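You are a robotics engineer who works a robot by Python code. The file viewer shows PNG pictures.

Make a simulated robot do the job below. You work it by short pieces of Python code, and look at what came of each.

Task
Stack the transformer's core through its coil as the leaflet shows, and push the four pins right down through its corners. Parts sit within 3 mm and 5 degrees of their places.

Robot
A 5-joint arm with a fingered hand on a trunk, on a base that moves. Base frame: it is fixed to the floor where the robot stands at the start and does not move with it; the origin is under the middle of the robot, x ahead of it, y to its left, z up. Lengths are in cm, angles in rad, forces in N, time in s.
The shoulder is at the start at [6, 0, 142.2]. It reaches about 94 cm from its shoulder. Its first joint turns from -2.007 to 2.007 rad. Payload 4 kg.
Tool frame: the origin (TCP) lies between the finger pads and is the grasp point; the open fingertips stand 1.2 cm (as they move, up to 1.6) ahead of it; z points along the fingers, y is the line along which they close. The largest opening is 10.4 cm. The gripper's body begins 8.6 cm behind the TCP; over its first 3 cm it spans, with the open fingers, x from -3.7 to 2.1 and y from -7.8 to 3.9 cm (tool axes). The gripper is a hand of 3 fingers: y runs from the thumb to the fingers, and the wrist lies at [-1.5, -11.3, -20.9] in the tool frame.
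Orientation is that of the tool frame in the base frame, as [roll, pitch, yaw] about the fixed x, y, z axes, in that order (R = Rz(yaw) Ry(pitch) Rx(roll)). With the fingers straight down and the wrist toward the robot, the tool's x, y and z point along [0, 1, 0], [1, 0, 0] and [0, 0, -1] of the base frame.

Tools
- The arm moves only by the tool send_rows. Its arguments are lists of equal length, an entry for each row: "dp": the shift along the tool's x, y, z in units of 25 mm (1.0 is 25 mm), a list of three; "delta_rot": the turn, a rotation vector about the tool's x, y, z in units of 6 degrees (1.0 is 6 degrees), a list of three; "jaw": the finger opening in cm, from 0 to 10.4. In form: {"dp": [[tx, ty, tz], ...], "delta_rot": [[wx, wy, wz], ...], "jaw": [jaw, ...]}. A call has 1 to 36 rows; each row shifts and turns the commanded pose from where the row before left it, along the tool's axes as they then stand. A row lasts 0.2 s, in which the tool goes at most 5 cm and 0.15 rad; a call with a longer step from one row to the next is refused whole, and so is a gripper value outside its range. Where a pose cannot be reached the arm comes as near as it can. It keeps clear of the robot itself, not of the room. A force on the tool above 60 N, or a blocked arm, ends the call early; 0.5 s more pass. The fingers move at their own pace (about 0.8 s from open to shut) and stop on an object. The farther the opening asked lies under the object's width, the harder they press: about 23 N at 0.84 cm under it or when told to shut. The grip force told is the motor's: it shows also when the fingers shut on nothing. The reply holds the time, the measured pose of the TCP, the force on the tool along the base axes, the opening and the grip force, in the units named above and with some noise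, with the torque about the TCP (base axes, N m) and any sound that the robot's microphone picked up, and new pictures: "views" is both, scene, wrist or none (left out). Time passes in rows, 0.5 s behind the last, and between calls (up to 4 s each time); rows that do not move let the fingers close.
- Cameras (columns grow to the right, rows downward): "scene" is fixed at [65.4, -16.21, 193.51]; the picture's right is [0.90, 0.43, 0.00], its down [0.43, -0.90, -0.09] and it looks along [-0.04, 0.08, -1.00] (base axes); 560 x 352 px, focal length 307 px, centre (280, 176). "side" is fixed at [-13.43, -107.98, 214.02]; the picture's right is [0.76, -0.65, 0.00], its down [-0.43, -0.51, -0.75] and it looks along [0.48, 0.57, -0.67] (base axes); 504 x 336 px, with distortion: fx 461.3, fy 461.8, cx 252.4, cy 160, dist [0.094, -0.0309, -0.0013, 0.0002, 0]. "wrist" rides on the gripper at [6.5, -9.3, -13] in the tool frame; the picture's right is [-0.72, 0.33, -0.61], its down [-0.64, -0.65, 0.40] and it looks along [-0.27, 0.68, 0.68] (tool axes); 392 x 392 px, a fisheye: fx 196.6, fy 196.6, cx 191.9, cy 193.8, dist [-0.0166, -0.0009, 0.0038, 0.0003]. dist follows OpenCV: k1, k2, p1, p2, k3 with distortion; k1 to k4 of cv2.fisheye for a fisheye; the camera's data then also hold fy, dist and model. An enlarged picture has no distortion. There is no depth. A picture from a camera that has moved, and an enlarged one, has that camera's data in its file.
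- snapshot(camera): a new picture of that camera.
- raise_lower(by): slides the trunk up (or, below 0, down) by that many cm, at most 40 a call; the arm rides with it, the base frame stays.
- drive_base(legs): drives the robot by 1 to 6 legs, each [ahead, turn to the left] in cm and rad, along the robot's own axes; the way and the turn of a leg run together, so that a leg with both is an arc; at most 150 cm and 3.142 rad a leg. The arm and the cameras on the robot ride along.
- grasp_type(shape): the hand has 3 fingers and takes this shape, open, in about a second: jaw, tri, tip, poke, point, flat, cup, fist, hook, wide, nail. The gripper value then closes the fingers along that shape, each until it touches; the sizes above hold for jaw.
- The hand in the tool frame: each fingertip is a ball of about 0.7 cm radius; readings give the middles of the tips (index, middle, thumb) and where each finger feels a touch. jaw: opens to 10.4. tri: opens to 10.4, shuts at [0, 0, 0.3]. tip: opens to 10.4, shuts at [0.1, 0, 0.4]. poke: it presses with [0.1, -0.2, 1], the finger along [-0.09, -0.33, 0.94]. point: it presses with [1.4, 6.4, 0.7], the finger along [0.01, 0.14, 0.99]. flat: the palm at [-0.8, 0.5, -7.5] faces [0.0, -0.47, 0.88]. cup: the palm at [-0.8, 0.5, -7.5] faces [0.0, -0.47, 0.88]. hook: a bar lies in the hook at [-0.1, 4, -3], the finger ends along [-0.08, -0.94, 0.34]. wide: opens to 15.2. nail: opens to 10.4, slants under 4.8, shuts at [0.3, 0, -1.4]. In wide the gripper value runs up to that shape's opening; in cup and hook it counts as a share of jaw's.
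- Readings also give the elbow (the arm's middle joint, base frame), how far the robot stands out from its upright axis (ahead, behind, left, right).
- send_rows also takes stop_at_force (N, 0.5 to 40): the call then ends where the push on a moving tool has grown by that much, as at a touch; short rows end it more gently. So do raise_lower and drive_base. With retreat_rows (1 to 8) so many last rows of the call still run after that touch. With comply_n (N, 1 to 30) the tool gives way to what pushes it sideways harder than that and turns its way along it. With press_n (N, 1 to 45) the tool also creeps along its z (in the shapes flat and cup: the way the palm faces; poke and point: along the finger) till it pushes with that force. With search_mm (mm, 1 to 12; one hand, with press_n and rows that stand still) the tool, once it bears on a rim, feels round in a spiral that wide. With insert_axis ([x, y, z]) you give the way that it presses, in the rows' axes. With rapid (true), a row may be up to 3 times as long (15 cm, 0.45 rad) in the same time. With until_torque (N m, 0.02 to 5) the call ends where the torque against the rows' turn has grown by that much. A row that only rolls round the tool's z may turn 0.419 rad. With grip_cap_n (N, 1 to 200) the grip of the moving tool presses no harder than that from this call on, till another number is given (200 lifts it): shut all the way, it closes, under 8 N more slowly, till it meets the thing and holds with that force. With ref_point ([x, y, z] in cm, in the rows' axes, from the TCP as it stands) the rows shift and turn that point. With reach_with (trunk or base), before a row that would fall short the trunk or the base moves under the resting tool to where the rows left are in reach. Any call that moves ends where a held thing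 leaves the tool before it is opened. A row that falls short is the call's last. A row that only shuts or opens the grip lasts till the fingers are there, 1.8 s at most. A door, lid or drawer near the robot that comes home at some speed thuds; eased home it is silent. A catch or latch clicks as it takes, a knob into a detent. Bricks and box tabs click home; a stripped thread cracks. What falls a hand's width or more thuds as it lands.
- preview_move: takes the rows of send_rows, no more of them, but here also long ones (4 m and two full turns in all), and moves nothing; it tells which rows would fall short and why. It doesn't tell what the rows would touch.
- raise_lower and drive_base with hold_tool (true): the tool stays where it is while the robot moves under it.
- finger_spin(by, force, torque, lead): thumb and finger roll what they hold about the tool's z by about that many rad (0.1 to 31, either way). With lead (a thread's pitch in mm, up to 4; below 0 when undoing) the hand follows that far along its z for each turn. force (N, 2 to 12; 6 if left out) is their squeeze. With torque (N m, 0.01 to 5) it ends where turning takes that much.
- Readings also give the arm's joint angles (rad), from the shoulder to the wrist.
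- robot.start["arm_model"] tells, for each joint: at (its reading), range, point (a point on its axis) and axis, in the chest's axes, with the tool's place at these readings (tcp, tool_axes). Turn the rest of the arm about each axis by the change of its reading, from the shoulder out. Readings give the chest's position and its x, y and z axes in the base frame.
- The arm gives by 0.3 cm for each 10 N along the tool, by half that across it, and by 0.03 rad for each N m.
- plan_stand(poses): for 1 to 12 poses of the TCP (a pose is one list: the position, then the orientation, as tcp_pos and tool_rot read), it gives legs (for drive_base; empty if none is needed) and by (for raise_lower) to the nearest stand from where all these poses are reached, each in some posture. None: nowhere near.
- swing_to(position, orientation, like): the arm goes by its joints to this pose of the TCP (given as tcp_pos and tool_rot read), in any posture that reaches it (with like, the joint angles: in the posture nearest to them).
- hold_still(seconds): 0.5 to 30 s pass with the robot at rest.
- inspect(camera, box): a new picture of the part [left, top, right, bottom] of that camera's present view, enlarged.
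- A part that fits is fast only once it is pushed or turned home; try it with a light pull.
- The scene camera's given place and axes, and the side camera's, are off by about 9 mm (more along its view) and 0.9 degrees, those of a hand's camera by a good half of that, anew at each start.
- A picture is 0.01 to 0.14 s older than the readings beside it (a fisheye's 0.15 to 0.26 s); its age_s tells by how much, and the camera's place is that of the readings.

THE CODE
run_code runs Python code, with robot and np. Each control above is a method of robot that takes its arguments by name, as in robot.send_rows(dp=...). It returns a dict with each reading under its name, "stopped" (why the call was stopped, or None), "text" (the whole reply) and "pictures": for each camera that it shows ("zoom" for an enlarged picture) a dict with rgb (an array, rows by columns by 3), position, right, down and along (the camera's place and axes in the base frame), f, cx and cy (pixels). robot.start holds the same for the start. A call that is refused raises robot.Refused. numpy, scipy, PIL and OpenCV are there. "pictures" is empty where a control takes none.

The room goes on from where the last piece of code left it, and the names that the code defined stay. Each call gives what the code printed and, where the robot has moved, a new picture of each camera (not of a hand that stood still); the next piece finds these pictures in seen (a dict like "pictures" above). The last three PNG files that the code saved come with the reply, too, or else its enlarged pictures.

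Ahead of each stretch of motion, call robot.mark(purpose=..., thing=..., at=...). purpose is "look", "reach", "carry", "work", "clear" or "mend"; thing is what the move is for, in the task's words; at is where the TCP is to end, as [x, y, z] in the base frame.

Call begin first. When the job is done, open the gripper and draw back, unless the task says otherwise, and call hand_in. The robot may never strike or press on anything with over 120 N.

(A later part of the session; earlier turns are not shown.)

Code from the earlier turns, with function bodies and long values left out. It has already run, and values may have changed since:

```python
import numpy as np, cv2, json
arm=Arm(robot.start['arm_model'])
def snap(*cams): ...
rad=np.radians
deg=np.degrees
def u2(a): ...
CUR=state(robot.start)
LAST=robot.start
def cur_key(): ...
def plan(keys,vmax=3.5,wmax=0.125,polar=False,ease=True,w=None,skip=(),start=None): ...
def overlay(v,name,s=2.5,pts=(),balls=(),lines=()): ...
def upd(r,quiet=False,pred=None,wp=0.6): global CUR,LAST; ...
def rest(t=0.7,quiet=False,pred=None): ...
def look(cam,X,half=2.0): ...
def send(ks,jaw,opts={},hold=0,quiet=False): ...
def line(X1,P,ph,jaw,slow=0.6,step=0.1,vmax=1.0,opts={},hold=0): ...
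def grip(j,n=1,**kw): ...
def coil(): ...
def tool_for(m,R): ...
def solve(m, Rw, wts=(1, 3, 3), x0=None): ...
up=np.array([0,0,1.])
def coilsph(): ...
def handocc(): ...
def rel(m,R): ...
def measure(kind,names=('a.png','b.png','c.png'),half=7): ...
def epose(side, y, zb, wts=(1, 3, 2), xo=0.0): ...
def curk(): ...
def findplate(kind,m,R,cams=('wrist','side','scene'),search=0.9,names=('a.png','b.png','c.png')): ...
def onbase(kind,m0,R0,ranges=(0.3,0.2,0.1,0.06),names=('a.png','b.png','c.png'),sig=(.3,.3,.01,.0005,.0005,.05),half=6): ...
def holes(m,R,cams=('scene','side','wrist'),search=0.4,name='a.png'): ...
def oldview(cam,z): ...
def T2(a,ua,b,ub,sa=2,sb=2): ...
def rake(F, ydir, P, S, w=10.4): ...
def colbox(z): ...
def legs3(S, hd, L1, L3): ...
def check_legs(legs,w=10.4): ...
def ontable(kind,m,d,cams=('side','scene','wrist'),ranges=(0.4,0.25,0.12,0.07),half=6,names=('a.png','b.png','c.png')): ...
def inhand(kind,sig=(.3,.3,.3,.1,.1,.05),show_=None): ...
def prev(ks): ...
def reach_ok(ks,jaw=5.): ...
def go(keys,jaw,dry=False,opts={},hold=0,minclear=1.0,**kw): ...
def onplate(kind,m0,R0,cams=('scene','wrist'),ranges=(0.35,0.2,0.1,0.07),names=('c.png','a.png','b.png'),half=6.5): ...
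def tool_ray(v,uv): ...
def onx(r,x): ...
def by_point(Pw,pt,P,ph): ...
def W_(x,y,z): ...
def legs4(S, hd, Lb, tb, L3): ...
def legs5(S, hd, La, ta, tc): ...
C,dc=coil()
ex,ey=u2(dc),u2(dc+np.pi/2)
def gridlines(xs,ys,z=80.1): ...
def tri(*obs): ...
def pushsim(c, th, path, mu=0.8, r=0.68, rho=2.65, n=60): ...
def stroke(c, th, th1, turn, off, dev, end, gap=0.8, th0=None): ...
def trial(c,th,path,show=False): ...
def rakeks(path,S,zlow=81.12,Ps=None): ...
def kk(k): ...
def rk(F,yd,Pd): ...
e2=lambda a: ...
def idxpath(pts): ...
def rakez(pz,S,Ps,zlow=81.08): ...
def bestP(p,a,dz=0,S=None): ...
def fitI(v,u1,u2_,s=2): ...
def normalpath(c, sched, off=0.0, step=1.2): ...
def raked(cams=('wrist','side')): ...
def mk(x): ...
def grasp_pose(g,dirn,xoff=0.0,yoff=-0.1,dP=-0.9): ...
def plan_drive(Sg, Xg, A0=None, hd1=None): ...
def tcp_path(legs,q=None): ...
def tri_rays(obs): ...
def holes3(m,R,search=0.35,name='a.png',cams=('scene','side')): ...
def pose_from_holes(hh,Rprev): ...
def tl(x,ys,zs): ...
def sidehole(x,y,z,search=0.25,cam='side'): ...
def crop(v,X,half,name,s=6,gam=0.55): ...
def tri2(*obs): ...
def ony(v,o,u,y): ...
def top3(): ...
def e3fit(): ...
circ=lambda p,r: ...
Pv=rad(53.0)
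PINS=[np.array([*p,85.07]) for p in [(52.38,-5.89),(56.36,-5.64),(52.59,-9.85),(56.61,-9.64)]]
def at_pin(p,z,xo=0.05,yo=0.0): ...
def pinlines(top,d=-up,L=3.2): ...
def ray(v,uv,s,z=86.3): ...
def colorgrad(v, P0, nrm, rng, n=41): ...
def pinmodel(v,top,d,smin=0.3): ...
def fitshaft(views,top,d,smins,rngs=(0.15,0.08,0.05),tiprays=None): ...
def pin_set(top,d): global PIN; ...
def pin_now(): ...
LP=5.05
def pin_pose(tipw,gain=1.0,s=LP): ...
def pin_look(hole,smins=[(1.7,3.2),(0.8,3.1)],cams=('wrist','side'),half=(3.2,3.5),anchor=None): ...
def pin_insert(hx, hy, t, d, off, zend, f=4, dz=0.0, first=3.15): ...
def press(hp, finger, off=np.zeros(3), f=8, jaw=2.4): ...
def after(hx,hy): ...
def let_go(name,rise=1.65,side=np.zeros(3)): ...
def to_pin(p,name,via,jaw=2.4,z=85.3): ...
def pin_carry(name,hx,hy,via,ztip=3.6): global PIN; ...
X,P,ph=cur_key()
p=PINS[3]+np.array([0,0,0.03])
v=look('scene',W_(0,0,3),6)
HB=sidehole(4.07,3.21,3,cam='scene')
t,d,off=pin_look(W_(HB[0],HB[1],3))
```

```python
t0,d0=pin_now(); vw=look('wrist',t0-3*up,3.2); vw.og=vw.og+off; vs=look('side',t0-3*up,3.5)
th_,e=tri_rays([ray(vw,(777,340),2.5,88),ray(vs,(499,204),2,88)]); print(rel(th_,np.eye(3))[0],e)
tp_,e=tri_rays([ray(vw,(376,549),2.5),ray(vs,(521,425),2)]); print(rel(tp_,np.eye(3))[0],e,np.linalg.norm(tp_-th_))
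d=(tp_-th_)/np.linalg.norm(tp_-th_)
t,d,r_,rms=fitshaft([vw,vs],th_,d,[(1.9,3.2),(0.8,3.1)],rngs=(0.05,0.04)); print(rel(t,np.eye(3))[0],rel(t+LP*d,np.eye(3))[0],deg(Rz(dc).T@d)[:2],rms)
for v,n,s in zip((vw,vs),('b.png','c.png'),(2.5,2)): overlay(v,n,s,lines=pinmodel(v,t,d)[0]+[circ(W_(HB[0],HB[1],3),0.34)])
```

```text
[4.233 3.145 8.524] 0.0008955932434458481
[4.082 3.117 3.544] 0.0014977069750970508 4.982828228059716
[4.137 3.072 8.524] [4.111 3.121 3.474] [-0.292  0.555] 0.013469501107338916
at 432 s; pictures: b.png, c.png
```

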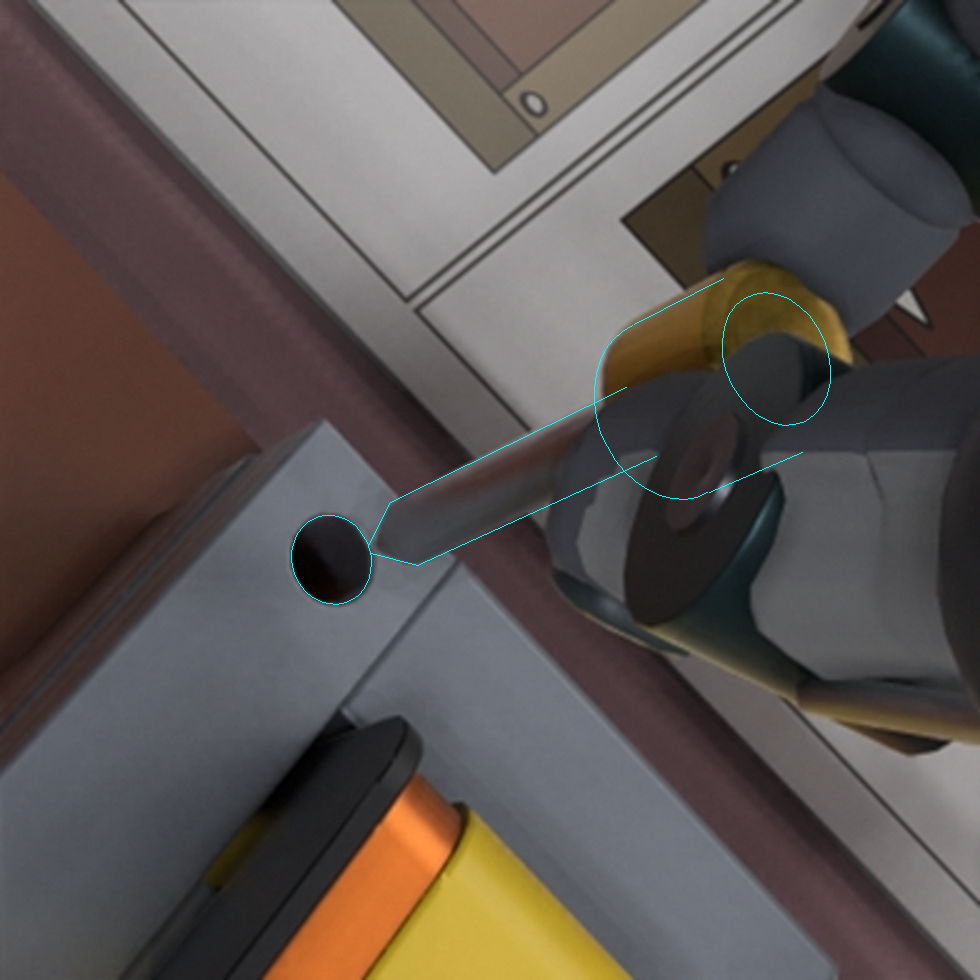

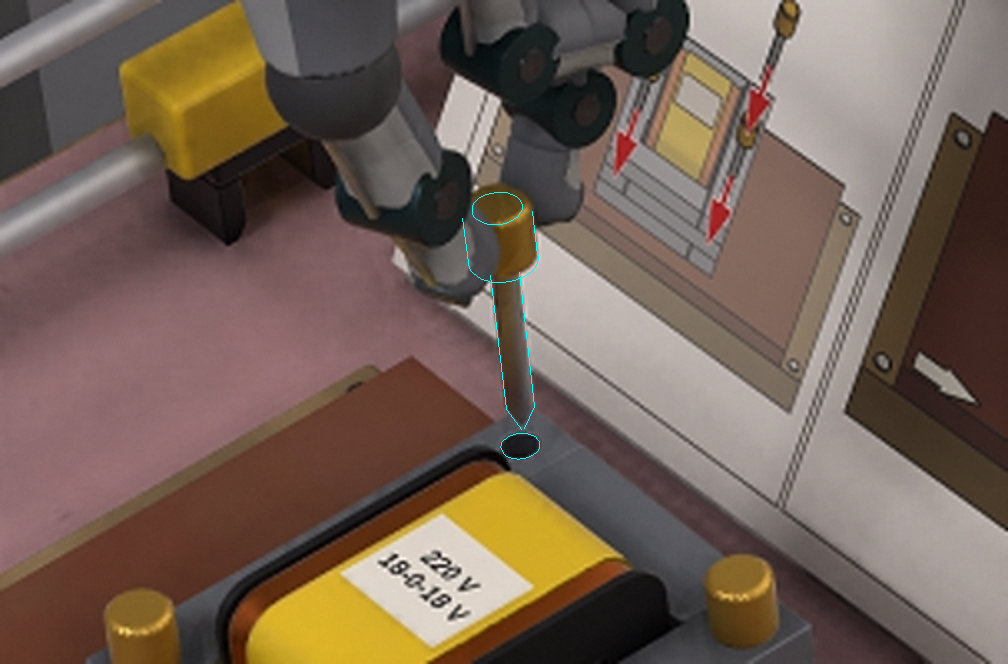

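```python
t=W_(4.18,3.11,8.6); d=W_(4.10,3.12,3.55)-t; d/=np.linalg.norm(d)
robot.mark(purpose='work',thing='fourth pin',at=list(W_(4,3.2,5.8).round(1)))
pin_insert(4.03,3.23,t,d,off,0.55,first=3.2,f=3)
after(4.03,3.21)
```

```text
t 434.1 X [58.43 18.77 88.74] A,P,ph [14.17 51.5  -0.48] F [-0.3, 0.2, 0.6] open 0.55 grip 6.6 S [ 12.2   5.6 121.3] hd 83.9 stop None
    {'mean force': [-0.27, -0.22, -0.19], 'touch': [[-0.01, 0.64, 0.38], None, [-0.01, -0.55, 0.44]]}
   miss [ 0.03 -0.02 -0.08] [-0.01  0.03 -0.02]
model top [4.036 3.225 5.585] tip [4.034 3.225 0.535]
[[0.1, 1.06, 0.43], [-0.79, -0.24, -5.9], [-0.11, -1.09, 0.37]]
at 434 s; pictures: scene, wrist, side, b.png, c.png
```

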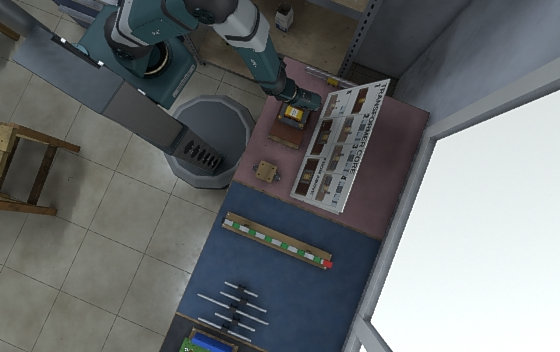

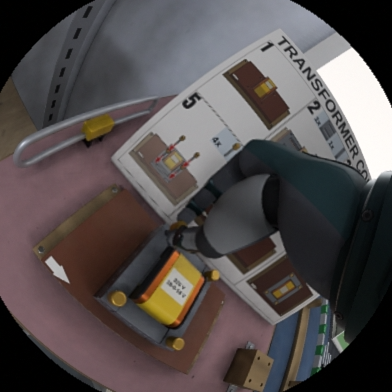

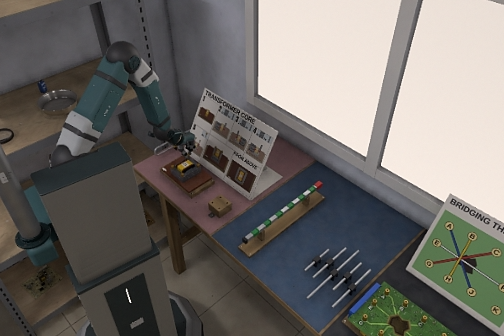

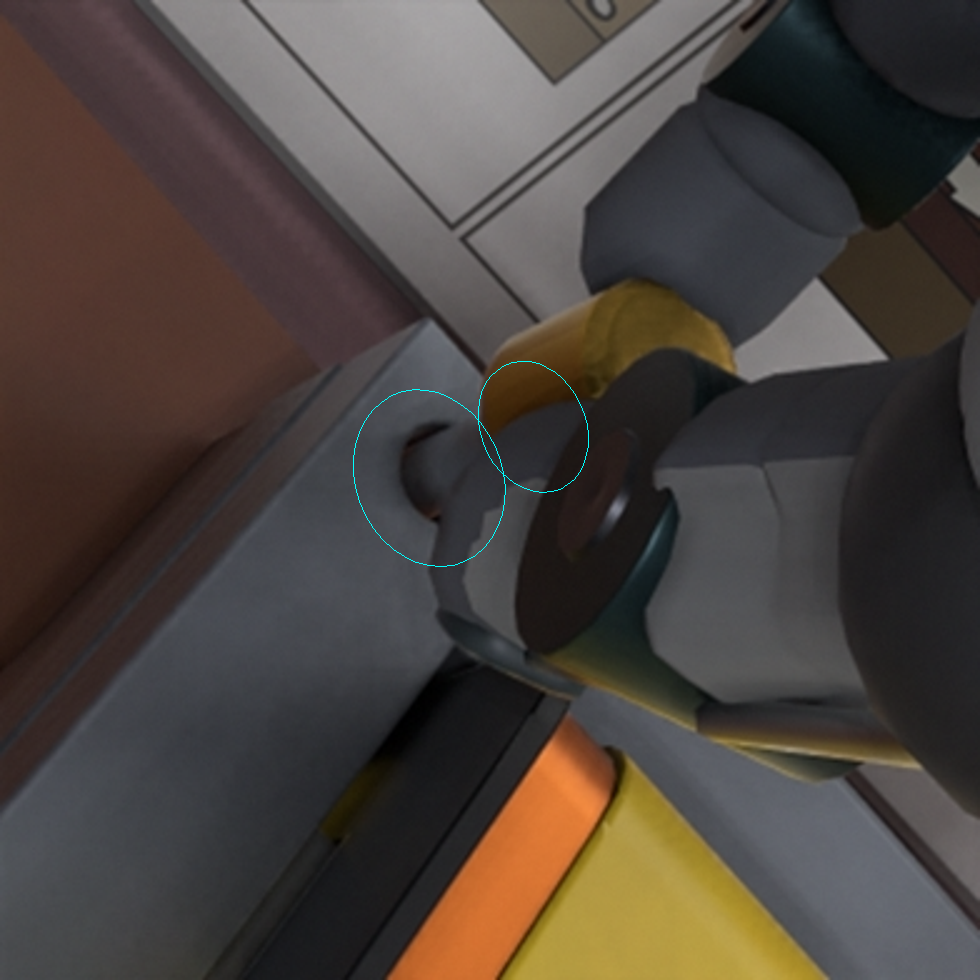

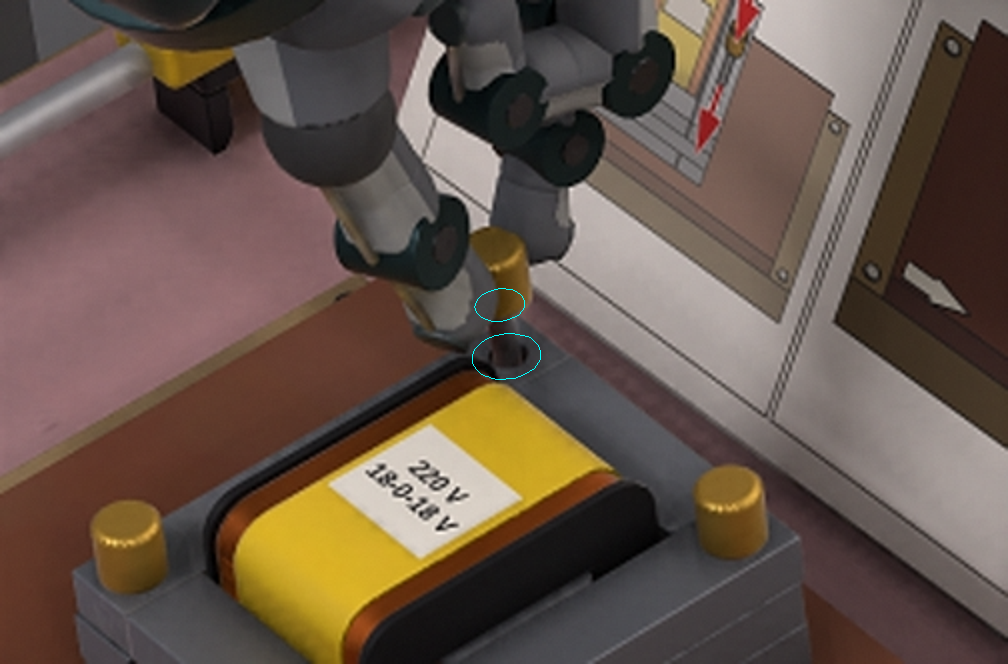

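```python
robot.mark(purpose='clear',thing='fourth pin',at=list((CUR['X']+0.5*up).round(1)))
X,P,ph=cur_key()
ks=[arm.ik(X+o,P,ph,CUR['S'],CUR['hd']) for o in (0*up,0.1*up+0.03*ey,0.25*up+0.1*ey+0.1*ex,0.45*up+0.15*ey+0.2*ex)]
send(ks,2.4,hold=3); print(LAST['fingertips'],LAST['text'][-200:])
after(4.03,3.21)
```

```text
t 435.5 X [58.62 18.92 89.19] A,P,ph [14.28 51.51 -0.46] F [-0.1, -0.7, 0.1] open 2.34 grip 0.1 S [ 12.2   5.5 121.3] hd 83.9 stop None
    {'mean force': [-0.44, -0.11, 0.3]}
   miss [ 0.02 -0.02 -0.  ] [ 0.01  0.02 -0.03]
[[0.0, 1.95, 0.38], [-0.91, -0.37, -4.86], [0.02, -2.01, 0.38]] obot x, y, heading: [11.52, -0.09, 1.459]
stands out: [28.6, 28.6, 32.6, 49.3]
chest position: [11.52, -0.42, 121.33]
chest axes: [[0.1064, 0.9943, 0.0], [-0.9943, 0.1064, 0.0001], [0.0001, 0.0, 1.0]]
model top [4.239 3.371 6.035] tip [4.235 3.372 0.985]
[[0.0, 1.95, 0.38], [-0.91, -0.37, -4.86], [0.02, -2.01, 0.38]]
at 436 s; pictures: scene, wrist, side, b.png, c.png
```

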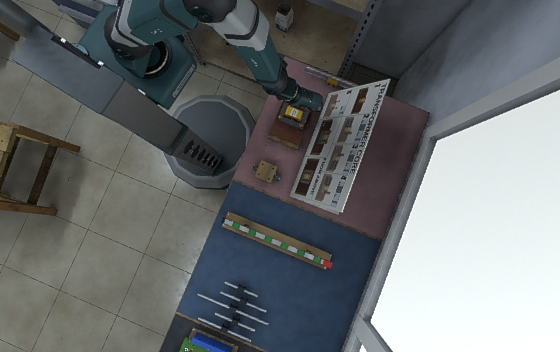

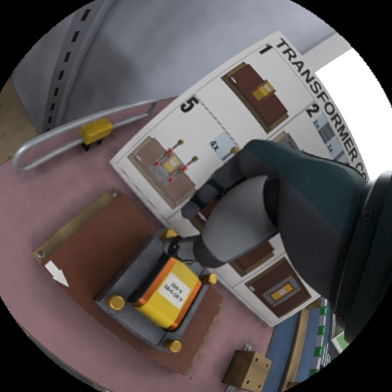

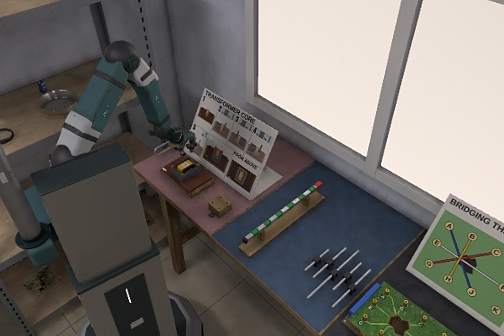

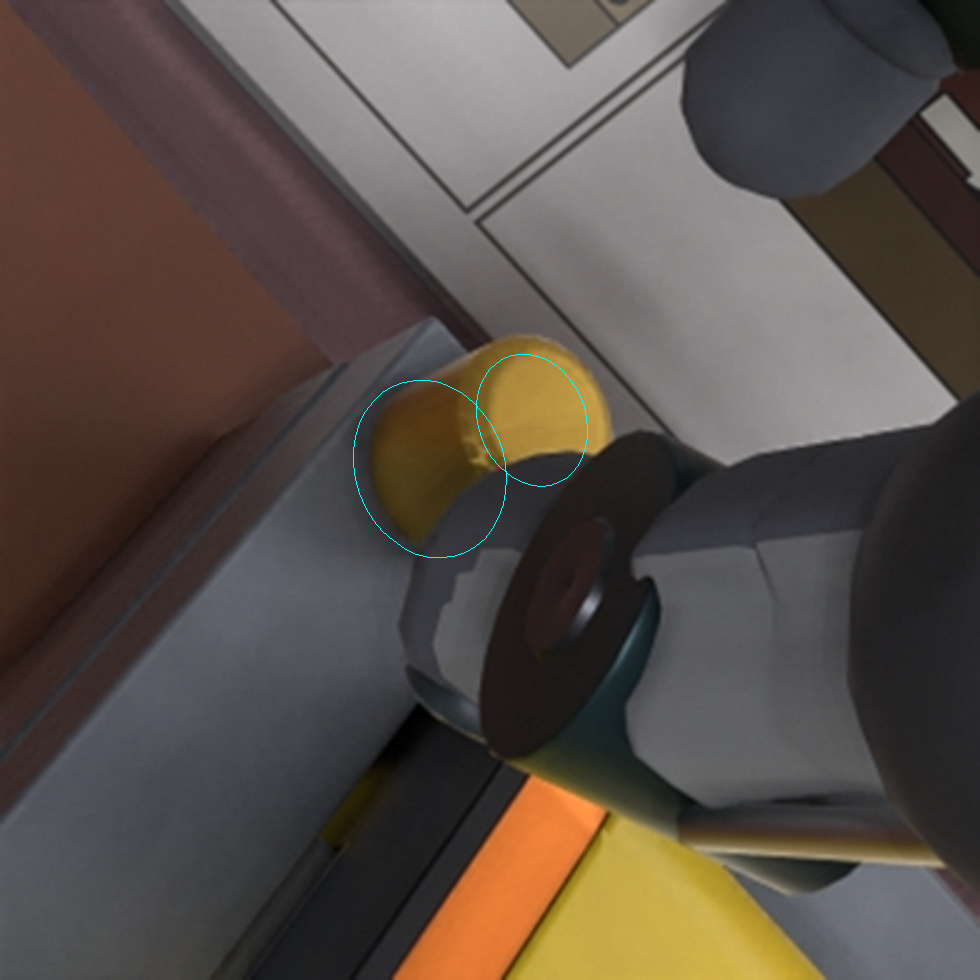

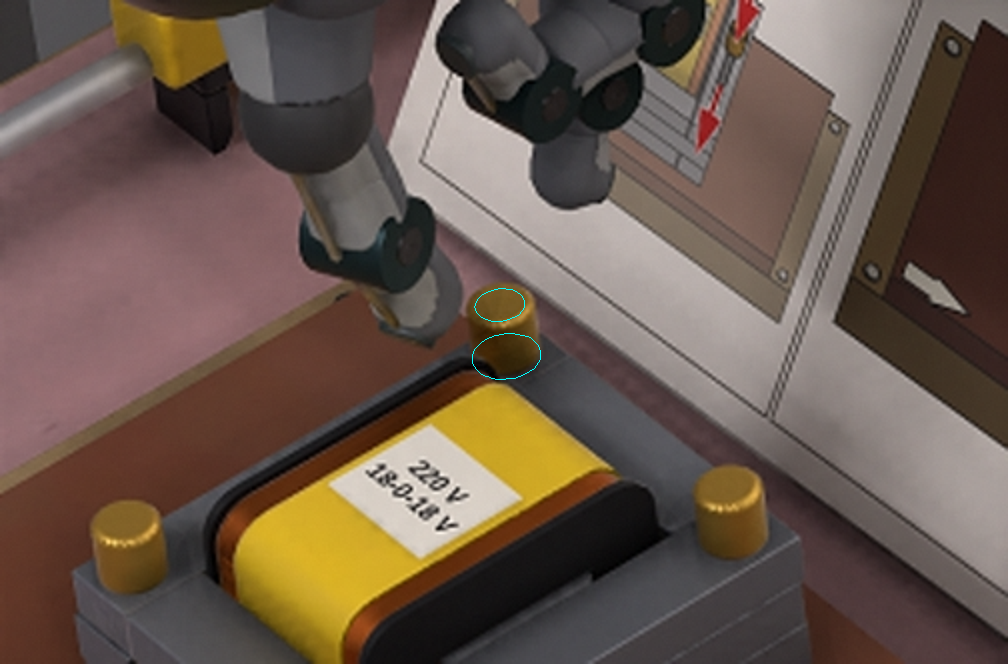

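```python
robot.mark(purpose='work',thing='fourth pin',at=list((W_(6.2,3.6,5.5)).round(1)))
press(W_(4.08,3.15,4.2),'thumb',off)
after(4.05,3.19)
```

```text
clear (3.2, 'strut')
t 437.9 X [60.62 19.27 88.65] A,P,ph [14.12 51.66 -0.48] F [0.4, 0.9, 2.1] open 2.34 grip 0.1 S [ 12.1   5.5 121.3] hd 83.9 stop stopped in row 7: the force on the tool changed by as much as was asked; the commanded pose now lies on the row's line, as far along as the tool got
    {'touch': [None, None, [0.35, -2.36, 1.17]]}
   miss [-0.   -0.06  0.54] [-0.05  0.14 -0.05]
model top [6.257 3.604 5.499] tip [6.24  3.601 0.449]
[[0.0, 1.95, 0.38], [-0.91, -0.37, -4.86], [0.02, -2.01, 0.38]]
at 438 s; pictures: scene, wrist, side, b.png, c.png
```

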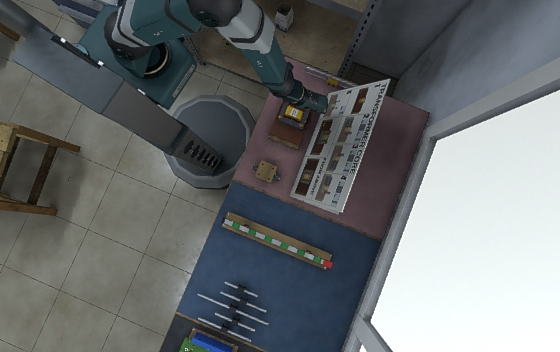

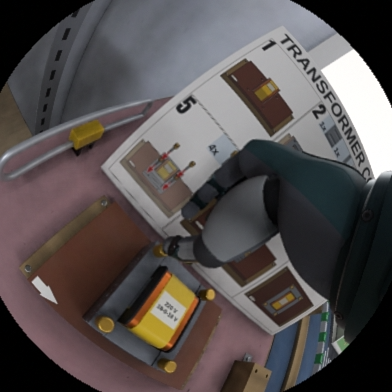

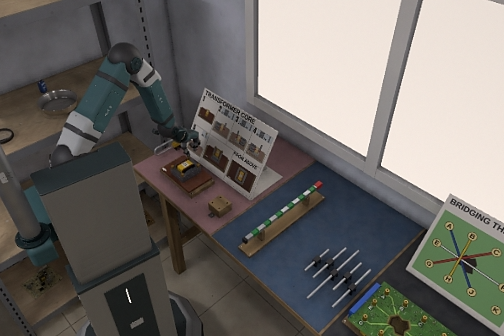

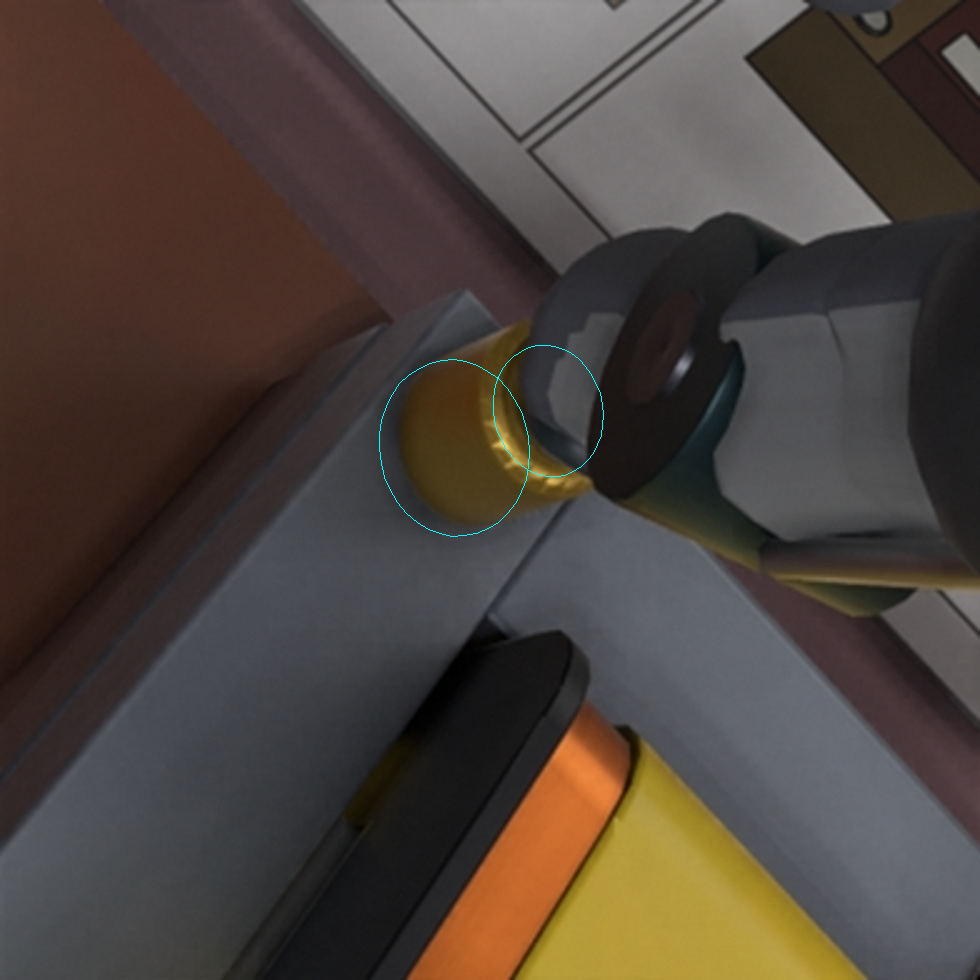

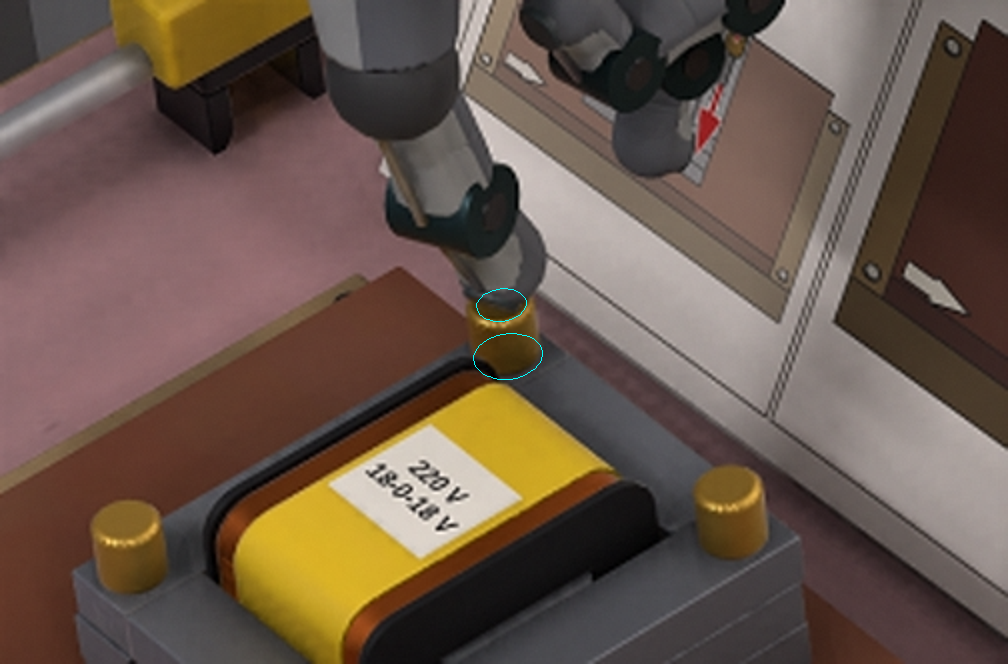

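```python
X,P,ph=cur_key(); Xe=np.array([51.5,24.5,101.0])
robot.mark(purpose='clear',thing='transformer core',at=Xe.tolist())
keys=[(X+np.array([-0.2,0.1,1.6]),P,ph),(X+np.array([-3.5,1.8,7]),P,ph),(Xe,rad(47),0)]
ks,info=plan(keys,vmax=3.0,w=2.4); print(info,[clear(k,10.4) for k in ks]); assert info['ok']
n=len(ks)-1; jaw=[2.4,2.4,2.4]+list(np.linspace(5,10.4,n-3))
send(ks,jaw,hold=3)
snap('scene','side')
vs=look('side',W_(0,0,2.5),6.5); vc=look('scene',W_(0,0,2.5),6.5)
L_=[circ(W_(x,y,4.2),0.43) for x in (-4,4) for y in (-3.2,3.2)]
overlay(vs,'a.png',2,lines=L_+[circ(W_(x,y,3),0.6) for x in (-4,4) for y in (-3.2,3.2)]); overlay(vc,'b.png',2,lines=L_)
vw=look('wrist',W_(0,0,2.5),7); overlay(vw,'c.png',2.5)
```

```text
{'n': 7, 'ok': True, 'clear': (1.5, 'coil'), 'zmin': np.float64(88.65), 'Dmax': np.float64(40.4), 'q': array([ 1.05,  0.32,  0.  ,  2.46,  0.  , -0.39, -0.  ])} [(0.5, 'leaflet'), (1.2, 'strut'), (2.8, 'strut'), (5.3, 'strut'), (7.9, 'strut'), (10.7, 'strut'), (13.4, 'leaflet'), (14.5, 'coil')]
t 440.2 X [ 51.47  24.51 100.99] A,P,ph [23.75 46.98 -0.02] F [0.2, -0.2, 0.3] open 9.83 grip 0.1 S [ 12.1   5.5 121.3] hd 83.9 stop None
    {'mean force': [-0.01, -0.28, -0.08]}
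   miss [-0.13  0.05 -0.07] [-0.   -0.02  0.03]
at 440 s; pictures: scene, wrist, side, a.png, b.png, c.png
```

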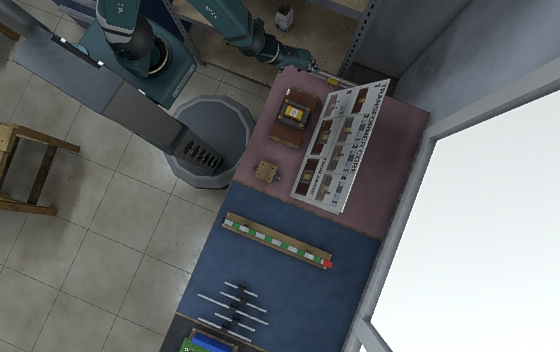

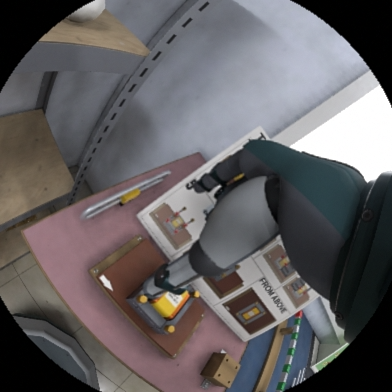

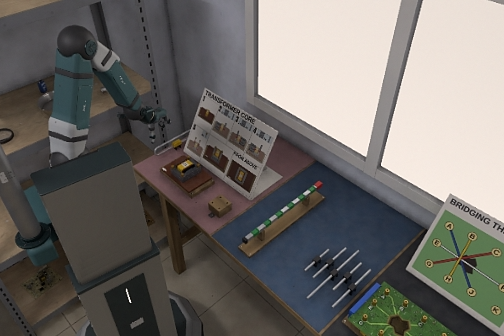

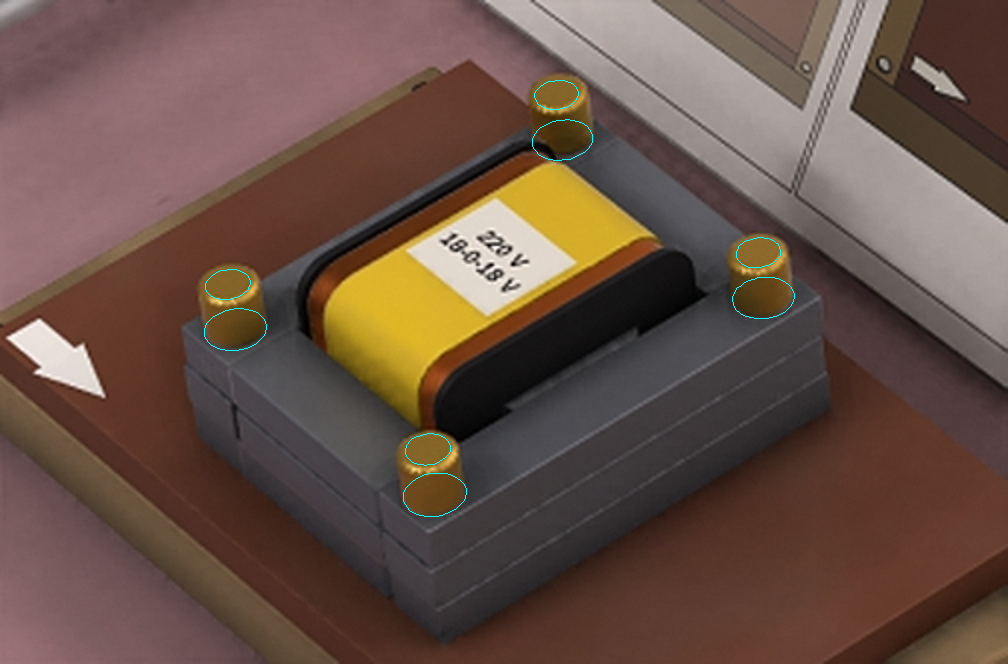

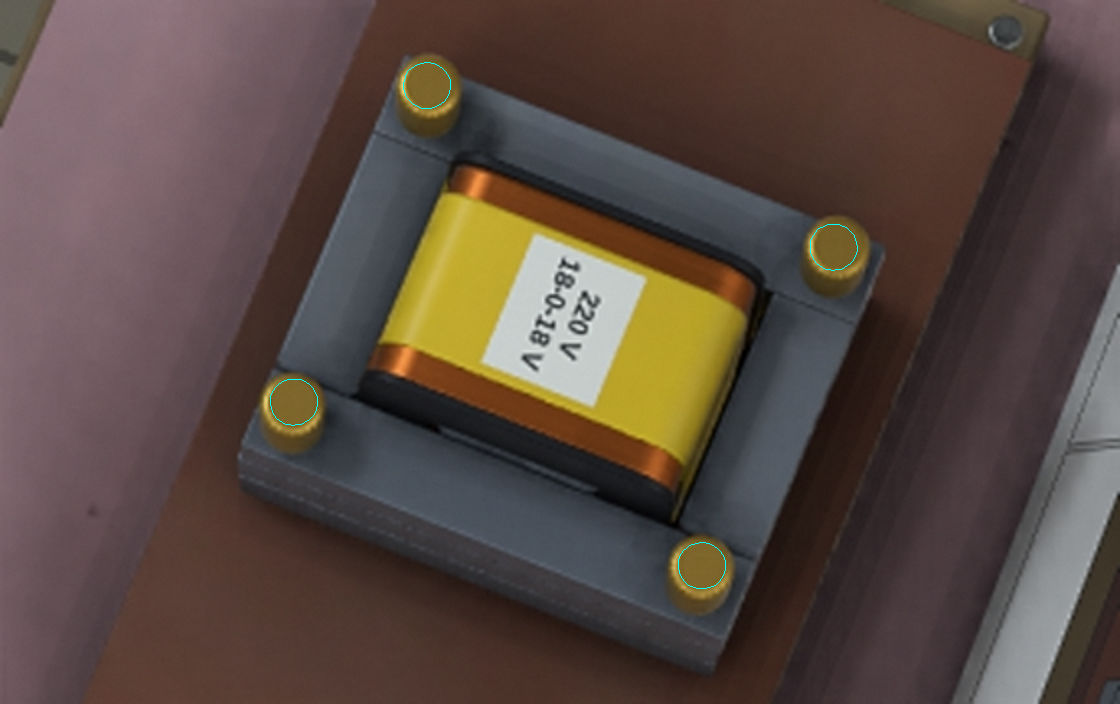

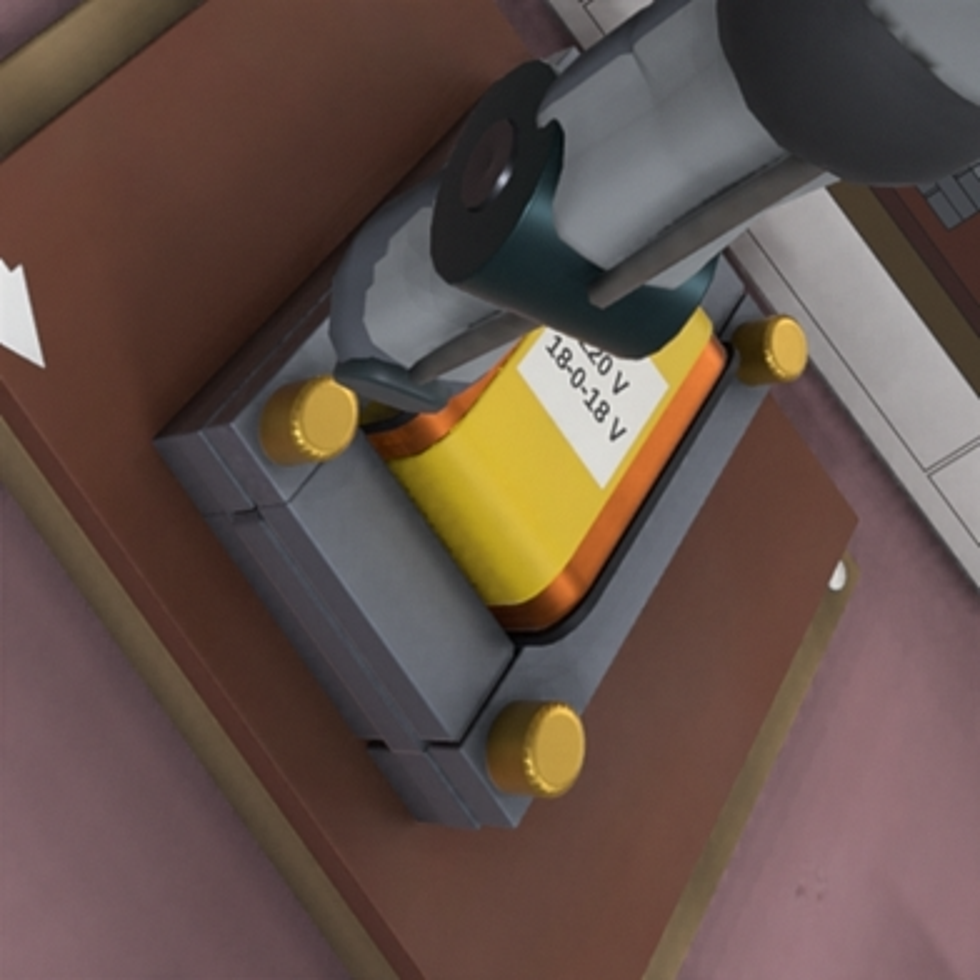

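```python
v=look('side',np.array([72.,9.5,93]),24); overlay(v,'a.png',2.4)
v=look('side',np.array([68.5,9.5,87.5]),8); overlay(v,'b.png',2)
v=look('side',np.array([75.5,-5,98]),8); overlay(v,'c.png',2)
```

```text
at 440 s; pictures: a.png, b.png, c.png
```

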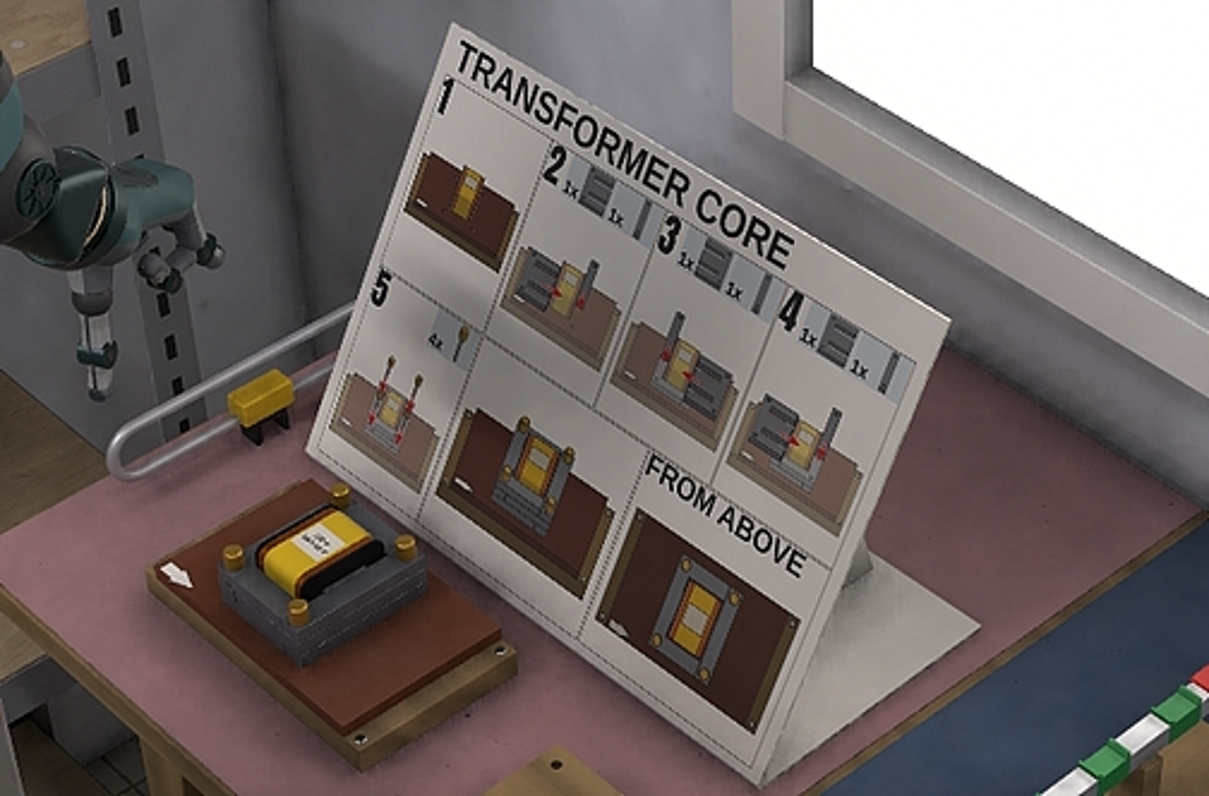

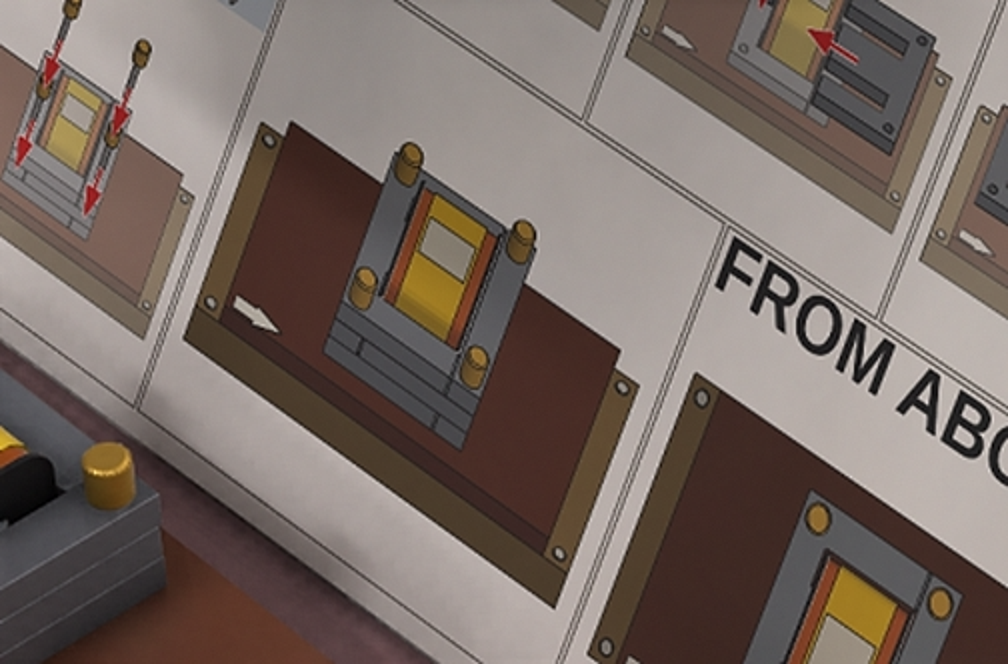

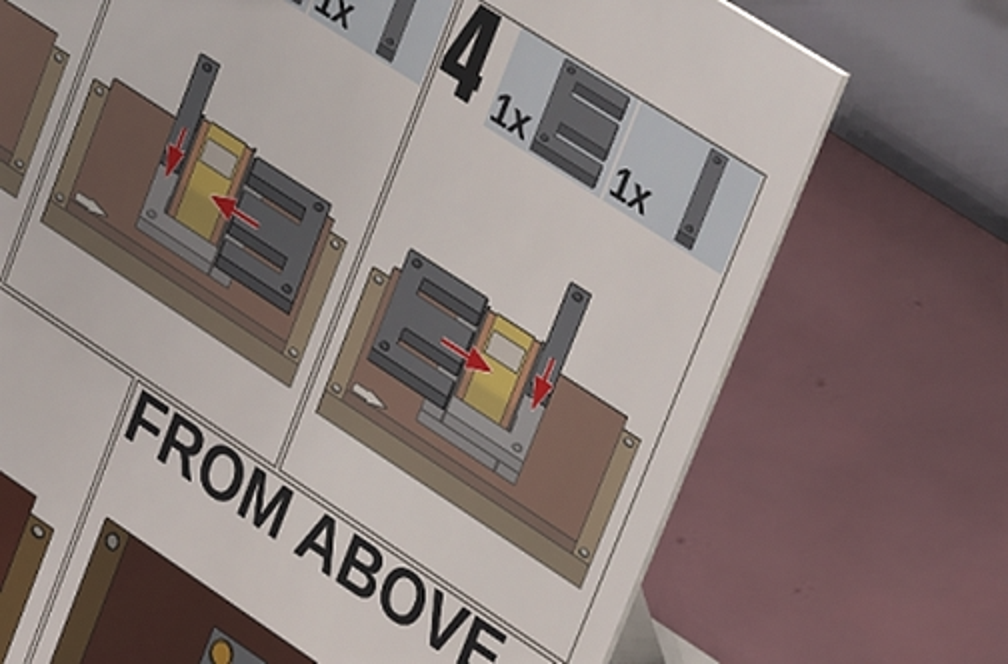

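Request:
hand_in()

```text
Handed in.
```

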